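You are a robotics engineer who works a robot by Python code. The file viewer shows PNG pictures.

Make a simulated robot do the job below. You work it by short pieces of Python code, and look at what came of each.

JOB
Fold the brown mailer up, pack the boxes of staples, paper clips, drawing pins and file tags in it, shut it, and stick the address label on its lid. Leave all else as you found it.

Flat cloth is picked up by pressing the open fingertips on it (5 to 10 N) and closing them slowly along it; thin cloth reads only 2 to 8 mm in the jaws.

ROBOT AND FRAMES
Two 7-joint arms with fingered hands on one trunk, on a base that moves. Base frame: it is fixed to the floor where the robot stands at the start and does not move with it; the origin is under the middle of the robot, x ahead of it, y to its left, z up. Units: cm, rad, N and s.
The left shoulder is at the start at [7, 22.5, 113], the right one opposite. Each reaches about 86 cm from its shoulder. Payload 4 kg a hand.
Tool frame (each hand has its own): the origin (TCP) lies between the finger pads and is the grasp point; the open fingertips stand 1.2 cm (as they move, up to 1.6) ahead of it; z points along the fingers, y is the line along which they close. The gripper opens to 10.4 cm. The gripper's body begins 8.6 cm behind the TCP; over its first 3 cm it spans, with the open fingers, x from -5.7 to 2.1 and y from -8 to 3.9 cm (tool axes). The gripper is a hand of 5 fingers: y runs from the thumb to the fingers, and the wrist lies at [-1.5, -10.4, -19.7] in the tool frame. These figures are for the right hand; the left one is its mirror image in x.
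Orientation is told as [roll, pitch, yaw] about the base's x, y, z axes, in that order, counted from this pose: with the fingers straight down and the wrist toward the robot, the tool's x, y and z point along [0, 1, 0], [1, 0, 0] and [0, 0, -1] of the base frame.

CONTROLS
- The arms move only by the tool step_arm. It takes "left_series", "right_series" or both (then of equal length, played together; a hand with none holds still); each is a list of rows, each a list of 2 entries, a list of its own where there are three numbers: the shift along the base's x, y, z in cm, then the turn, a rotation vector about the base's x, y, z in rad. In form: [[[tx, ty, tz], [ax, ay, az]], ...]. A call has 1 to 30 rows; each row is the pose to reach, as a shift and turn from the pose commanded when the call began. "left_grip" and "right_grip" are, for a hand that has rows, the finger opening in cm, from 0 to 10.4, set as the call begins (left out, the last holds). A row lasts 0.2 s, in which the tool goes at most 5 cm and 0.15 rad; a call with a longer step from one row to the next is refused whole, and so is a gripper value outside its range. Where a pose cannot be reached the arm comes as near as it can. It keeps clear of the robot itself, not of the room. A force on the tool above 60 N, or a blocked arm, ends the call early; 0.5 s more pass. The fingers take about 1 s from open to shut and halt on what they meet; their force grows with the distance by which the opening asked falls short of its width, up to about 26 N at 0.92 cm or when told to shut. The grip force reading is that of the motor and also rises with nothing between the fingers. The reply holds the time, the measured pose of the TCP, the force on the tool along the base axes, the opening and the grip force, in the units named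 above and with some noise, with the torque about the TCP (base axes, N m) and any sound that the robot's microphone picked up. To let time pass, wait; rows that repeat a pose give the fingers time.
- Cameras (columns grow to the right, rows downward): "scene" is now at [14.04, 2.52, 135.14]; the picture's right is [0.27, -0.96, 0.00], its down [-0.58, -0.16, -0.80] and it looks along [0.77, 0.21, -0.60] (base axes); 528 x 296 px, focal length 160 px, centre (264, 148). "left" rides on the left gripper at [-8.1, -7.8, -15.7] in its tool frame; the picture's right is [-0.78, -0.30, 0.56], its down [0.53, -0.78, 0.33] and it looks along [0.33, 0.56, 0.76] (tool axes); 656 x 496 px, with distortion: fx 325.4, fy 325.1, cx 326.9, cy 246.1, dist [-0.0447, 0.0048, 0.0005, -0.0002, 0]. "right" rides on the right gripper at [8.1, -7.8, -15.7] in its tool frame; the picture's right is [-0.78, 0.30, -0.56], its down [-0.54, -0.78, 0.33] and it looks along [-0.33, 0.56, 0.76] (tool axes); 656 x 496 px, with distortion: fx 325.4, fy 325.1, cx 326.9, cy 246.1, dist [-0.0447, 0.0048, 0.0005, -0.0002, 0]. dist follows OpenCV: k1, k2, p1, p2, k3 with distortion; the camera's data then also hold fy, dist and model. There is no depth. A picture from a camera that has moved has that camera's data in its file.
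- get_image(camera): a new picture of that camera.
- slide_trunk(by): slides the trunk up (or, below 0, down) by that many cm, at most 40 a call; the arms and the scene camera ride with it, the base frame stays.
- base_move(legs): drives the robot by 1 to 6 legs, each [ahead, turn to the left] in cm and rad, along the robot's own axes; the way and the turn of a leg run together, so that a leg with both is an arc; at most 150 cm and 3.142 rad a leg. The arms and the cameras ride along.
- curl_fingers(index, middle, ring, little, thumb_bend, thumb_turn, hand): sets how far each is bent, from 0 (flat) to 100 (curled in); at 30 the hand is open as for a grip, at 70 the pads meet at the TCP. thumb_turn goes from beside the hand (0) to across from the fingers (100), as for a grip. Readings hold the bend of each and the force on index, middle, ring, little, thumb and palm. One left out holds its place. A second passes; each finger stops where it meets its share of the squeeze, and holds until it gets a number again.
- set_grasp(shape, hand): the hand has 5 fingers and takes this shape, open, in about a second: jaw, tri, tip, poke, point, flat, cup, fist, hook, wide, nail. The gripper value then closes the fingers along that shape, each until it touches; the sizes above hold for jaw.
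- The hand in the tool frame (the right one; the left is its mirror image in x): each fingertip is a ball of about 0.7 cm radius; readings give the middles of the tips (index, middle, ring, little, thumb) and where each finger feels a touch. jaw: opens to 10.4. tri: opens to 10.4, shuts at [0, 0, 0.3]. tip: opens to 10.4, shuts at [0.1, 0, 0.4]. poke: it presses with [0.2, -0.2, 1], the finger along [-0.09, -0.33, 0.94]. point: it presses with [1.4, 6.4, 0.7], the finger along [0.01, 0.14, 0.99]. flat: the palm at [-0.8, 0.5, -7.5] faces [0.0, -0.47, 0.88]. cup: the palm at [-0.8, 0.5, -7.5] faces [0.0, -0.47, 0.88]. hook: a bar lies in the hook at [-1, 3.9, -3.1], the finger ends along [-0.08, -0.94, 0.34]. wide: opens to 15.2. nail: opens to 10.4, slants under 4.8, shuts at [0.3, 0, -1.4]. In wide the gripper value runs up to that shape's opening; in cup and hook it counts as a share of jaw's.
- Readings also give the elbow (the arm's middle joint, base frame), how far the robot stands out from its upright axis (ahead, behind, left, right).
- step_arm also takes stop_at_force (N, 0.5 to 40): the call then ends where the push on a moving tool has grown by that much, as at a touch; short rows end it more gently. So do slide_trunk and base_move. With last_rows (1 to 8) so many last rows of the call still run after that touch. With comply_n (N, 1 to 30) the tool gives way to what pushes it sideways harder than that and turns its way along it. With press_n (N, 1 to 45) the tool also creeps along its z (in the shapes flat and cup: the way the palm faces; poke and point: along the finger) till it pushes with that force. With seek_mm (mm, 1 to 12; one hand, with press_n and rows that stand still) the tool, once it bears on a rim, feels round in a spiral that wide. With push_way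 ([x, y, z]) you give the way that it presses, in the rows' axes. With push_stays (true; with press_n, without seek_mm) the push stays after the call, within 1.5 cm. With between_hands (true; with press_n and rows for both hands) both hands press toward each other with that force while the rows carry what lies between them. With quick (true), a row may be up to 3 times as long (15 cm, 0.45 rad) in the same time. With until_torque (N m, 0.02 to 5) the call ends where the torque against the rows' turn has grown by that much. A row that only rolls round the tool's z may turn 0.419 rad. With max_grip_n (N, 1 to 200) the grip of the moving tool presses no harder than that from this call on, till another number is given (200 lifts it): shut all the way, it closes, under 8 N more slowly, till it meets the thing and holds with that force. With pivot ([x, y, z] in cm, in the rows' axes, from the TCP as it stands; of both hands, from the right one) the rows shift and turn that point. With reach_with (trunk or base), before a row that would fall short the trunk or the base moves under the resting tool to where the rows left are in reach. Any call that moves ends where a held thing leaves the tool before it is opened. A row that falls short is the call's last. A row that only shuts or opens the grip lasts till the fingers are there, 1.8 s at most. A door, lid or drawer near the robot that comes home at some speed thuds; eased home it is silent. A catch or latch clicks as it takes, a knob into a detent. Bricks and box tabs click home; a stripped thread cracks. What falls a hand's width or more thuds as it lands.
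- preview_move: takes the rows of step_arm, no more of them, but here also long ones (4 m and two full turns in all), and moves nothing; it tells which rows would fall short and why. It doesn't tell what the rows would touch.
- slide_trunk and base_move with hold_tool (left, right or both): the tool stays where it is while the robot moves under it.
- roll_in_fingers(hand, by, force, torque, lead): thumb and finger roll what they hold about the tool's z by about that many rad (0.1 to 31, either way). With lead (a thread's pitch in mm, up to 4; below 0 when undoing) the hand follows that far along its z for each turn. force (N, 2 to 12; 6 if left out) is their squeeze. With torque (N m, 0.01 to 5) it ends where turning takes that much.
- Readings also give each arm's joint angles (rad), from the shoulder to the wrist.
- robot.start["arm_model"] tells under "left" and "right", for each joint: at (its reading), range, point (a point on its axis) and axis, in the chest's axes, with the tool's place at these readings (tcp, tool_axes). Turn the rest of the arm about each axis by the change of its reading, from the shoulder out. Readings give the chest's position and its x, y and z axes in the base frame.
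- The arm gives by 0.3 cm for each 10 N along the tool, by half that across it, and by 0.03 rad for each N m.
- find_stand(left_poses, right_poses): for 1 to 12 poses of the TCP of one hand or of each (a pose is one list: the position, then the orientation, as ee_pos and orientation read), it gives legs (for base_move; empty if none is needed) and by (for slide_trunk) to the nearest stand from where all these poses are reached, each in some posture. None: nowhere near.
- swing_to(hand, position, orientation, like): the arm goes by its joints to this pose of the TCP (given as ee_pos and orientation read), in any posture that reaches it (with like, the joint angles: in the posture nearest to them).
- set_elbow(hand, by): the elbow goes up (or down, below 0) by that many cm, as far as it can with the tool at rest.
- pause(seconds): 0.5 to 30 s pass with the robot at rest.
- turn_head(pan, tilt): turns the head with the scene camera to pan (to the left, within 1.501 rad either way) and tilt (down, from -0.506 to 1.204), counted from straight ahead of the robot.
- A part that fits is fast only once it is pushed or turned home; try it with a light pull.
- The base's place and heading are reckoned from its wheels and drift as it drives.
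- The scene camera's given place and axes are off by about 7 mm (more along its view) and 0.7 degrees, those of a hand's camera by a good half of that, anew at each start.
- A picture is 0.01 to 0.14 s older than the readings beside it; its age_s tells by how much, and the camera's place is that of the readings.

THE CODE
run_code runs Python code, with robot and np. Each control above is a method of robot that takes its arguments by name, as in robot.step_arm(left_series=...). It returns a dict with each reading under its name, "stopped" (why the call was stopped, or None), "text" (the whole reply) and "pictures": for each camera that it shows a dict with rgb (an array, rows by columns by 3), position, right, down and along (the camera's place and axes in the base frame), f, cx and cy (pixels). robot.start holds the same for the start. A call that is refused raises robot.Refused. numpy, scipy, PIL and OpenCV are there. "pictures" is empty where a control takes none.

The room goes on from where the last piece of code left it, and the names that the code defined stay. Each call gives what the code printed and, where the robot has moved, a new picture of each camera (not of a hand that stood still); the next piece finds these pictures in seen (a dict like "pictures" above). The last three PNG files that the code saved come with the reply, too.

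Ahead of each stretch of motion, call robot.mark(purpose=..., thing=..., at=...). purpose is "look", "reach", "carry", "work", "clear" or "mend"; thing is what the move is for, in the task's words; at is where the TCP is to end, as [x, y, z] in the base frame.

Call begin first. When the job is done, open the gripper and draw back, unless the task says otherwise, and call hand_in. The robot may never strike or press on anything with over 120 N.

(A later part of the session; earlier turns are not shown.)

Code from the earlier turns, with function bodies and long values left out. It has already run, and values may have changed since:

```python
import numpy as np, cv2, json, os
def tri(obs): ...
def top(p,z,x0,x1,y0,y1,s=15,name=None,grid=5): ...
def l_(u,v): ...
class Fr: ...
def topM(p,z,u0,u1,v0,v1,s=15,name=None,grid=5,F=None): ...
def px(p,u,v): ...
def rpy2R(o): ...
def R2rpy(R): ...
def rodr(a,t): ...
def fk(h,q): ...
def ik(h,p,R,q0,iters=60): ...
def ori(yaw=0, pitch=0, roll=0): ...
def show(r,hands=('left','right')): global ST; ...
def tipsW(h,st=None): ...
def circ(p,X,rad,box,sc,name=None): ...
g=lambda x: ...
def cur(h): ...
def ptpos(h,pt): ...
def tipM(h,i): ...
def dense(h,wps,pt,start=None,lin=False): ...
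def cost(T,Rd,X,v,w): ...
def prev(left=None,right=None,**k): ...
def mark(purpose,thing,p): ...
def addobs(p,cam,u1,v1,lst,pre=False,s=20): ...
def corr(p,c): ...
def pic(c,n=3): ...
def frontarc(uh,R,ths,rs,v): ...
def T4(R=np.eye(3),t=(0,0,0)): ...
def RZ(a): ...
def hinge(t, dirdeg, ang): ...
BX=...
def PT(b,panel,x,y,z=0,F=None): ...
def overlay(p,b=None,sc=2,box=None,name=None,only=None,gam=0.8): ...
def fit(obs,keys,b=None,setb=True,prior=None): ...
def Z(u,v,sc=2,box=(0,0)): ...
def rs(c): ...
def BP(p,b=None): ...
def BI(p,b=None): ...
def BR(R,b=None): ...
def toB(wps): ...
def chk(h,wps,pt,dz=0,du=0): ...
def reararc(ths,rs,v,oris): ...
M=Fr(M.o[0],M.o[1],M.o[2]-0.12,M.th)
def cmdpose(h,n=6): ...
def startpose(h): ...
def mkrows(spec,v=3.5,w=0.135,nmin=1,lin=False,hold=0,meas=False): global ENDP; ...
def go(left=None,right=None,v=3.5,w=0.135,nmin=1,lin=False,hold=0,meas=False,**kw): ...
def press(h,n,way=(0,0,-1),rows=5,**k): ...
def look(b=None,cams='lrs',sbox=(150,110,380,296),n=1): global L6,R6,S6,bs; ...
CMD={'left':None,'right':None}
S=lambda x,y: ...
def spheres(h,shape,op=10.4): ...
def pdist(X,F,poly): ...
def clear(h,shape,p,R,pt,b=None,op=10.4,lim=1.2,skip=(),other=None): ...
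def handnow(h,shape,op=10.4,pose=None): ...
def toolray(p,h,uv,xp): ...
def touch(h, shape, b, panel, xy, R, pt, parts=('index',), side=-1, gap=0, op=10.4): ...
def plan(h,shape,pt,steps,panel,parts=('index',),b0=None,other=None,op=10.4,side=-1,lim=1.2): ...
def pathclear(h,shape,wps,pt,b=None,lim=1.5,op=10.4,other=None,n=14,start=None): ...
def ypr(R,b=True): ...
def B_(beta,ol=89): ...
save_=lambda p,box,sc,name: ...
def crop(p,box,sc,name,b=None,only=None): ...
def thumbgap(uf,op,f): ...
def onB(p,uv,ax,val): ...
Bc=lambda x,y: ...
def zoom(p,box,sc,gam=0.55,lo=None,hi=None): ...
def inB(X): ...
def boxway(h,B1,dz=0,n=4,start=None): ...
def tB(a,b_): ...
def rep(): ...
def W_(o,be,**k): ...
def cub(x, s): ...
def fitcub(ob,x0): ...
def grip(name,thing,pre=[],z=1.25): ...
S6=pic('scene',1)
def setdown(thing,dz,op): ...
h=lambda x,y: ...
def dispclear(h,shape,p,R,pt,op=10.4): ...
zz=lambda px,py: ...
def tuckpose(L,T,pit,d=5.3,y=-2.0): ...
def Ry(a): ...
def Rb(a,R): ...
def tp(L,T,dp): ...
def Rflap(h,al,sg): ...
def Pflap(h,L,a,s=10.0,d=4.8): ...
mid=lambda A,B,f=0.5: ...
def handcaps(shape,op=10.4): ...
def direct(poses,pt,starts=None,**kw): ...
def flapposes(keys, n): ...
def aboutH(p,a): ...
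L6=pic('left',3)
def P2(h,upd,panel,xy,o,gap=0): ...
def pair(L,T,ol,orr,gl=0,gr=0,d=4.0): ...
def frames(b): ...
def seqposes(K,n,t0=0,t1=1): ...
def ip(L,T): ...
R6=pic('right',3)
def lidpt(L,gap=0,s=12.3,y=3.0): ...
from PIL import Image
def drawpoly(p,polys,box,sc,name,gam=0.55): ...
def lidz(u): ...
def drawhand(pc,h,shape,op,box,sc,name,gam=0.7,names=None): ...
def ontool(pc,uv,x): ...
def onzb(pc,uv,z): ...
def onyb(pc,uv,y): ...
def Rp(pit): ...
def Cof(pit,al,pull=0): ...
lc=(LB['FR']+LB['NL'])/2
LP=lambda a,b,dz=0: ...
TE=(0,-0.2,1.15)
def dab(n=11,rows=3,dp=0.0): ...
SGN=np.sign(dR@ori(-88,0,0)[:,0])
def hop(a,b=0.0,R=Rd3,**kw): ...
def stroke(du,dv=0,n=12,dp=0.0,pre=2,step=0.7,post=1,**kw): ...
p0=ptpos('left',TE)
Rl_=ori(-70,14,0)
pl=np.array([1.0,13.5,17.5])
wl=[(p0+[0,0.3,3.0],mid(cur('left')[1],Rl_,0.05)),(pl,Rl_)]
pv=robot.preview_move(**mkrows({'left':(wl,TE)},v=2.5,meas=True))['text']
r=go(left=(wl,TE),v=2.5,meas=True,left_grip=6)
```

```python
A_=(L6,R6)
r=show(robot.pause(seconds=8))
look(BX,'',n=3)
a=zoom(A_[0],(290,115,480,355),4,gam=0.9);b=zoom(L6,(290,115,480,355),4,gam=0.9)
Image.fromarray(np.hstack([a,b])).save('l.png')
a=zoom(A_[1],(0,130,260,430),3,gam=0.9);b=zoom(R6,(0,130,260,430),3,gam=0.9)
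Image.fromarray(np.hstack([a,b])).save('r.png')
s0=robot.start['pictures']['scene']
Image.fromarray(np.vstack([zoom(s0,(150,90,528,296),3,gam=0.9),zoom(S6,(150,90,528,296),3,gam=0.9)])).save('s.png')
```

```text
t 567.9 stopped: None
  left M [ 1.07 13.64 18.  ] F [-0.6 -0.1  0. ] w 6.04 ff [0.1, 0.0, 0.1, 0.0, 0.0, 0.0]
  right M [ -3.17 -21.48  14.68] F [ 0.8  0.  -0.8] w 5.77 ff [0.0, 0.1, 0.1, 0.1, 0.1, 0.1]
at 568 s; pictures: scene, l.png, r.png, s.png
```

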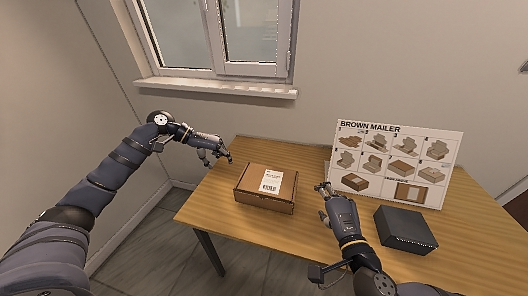

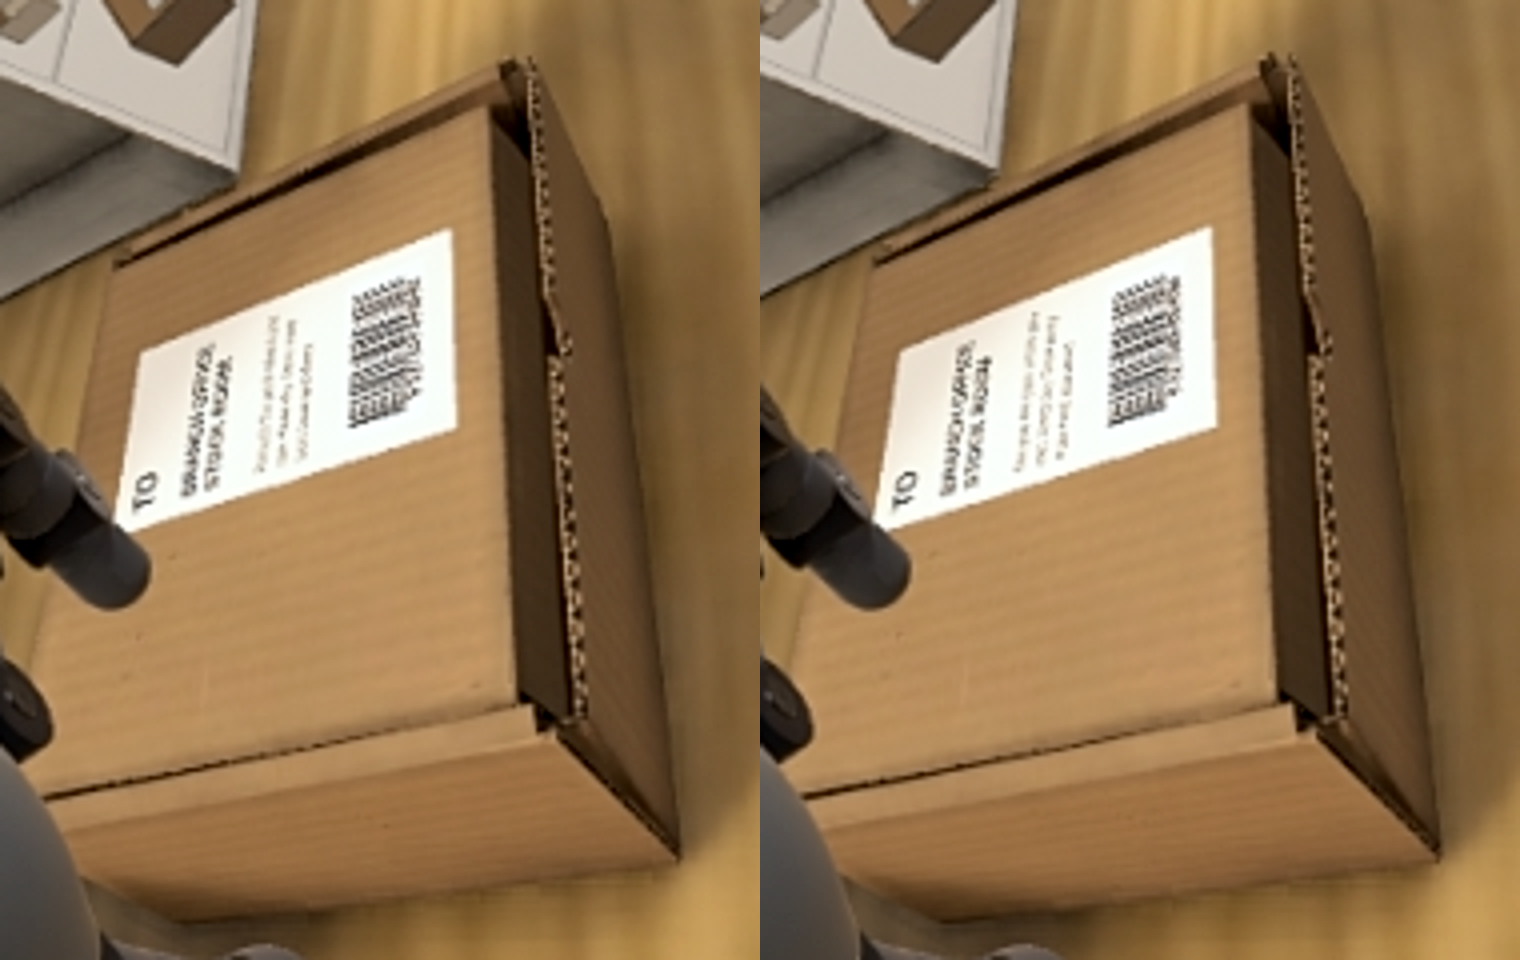

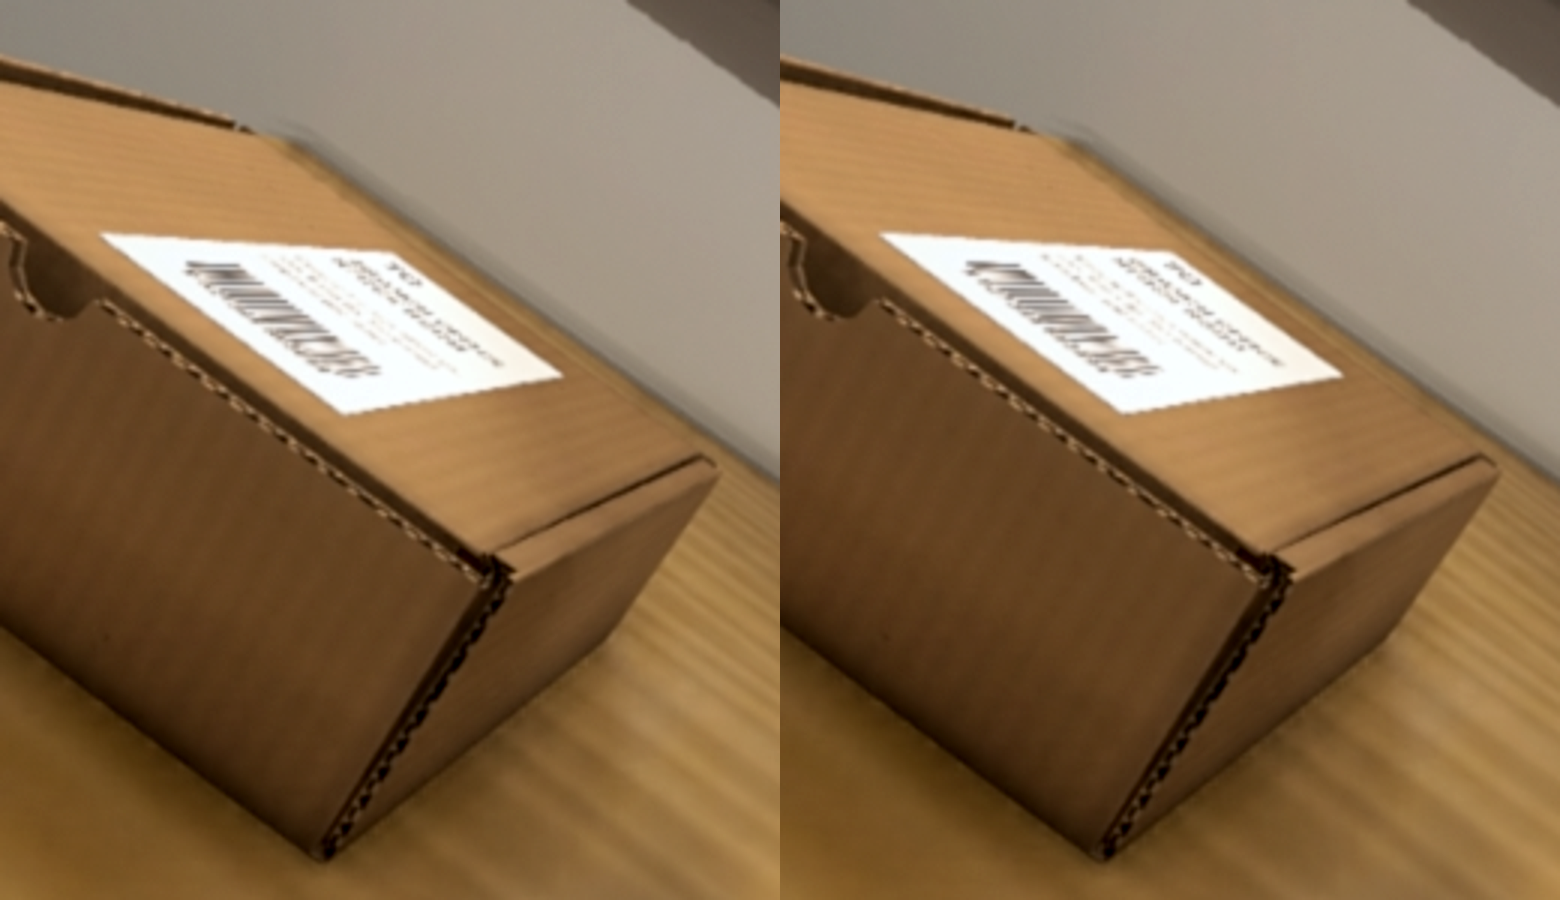

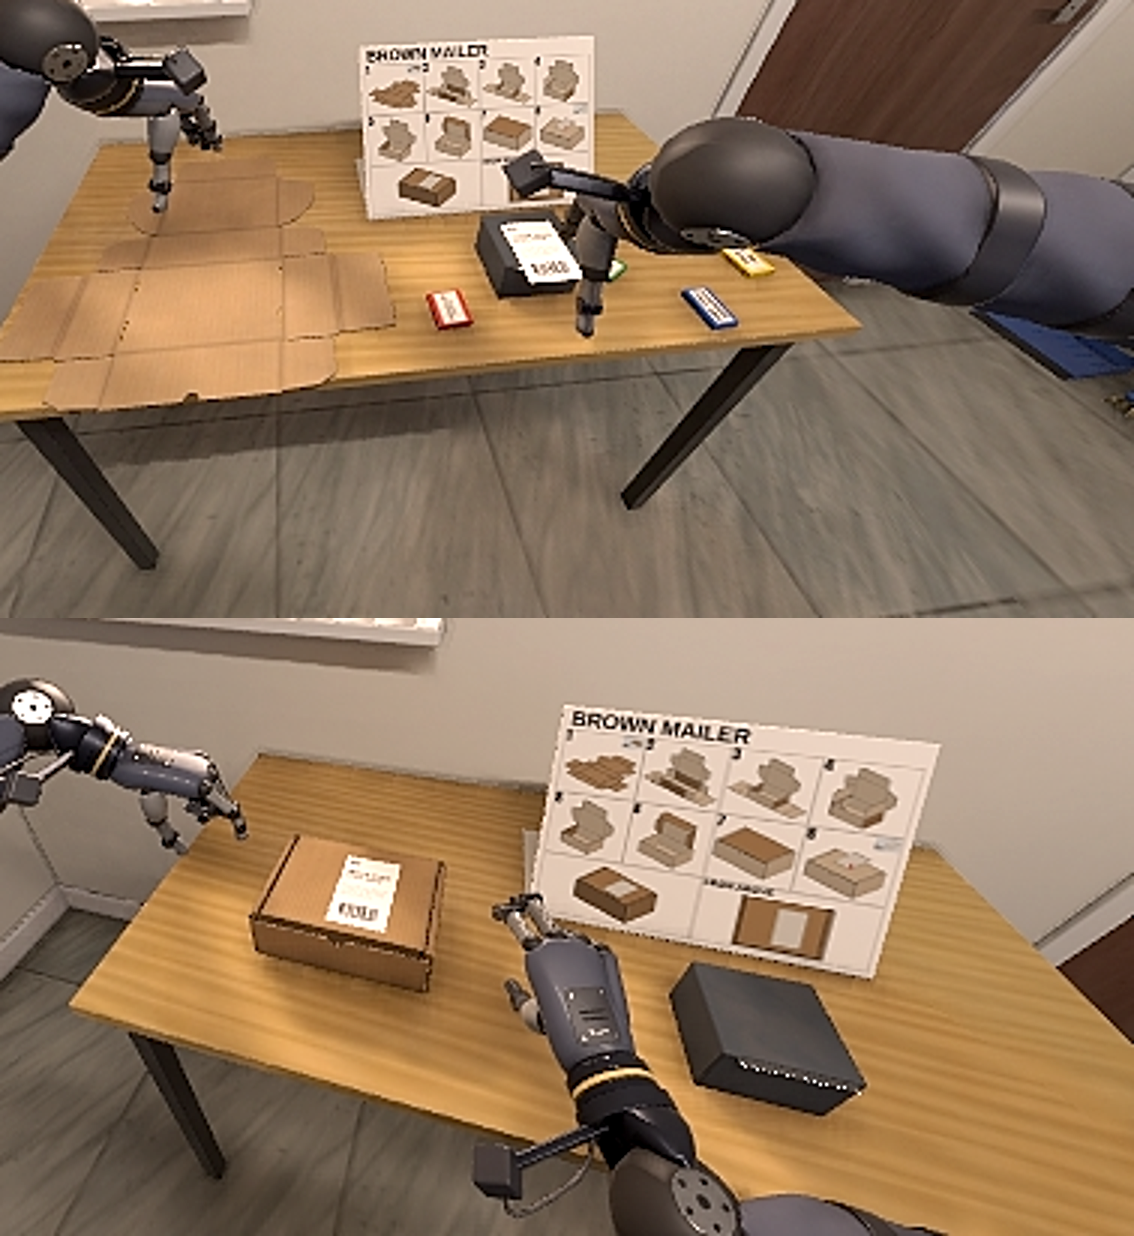

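Request:
hand_in()

```text
Handed in.
```

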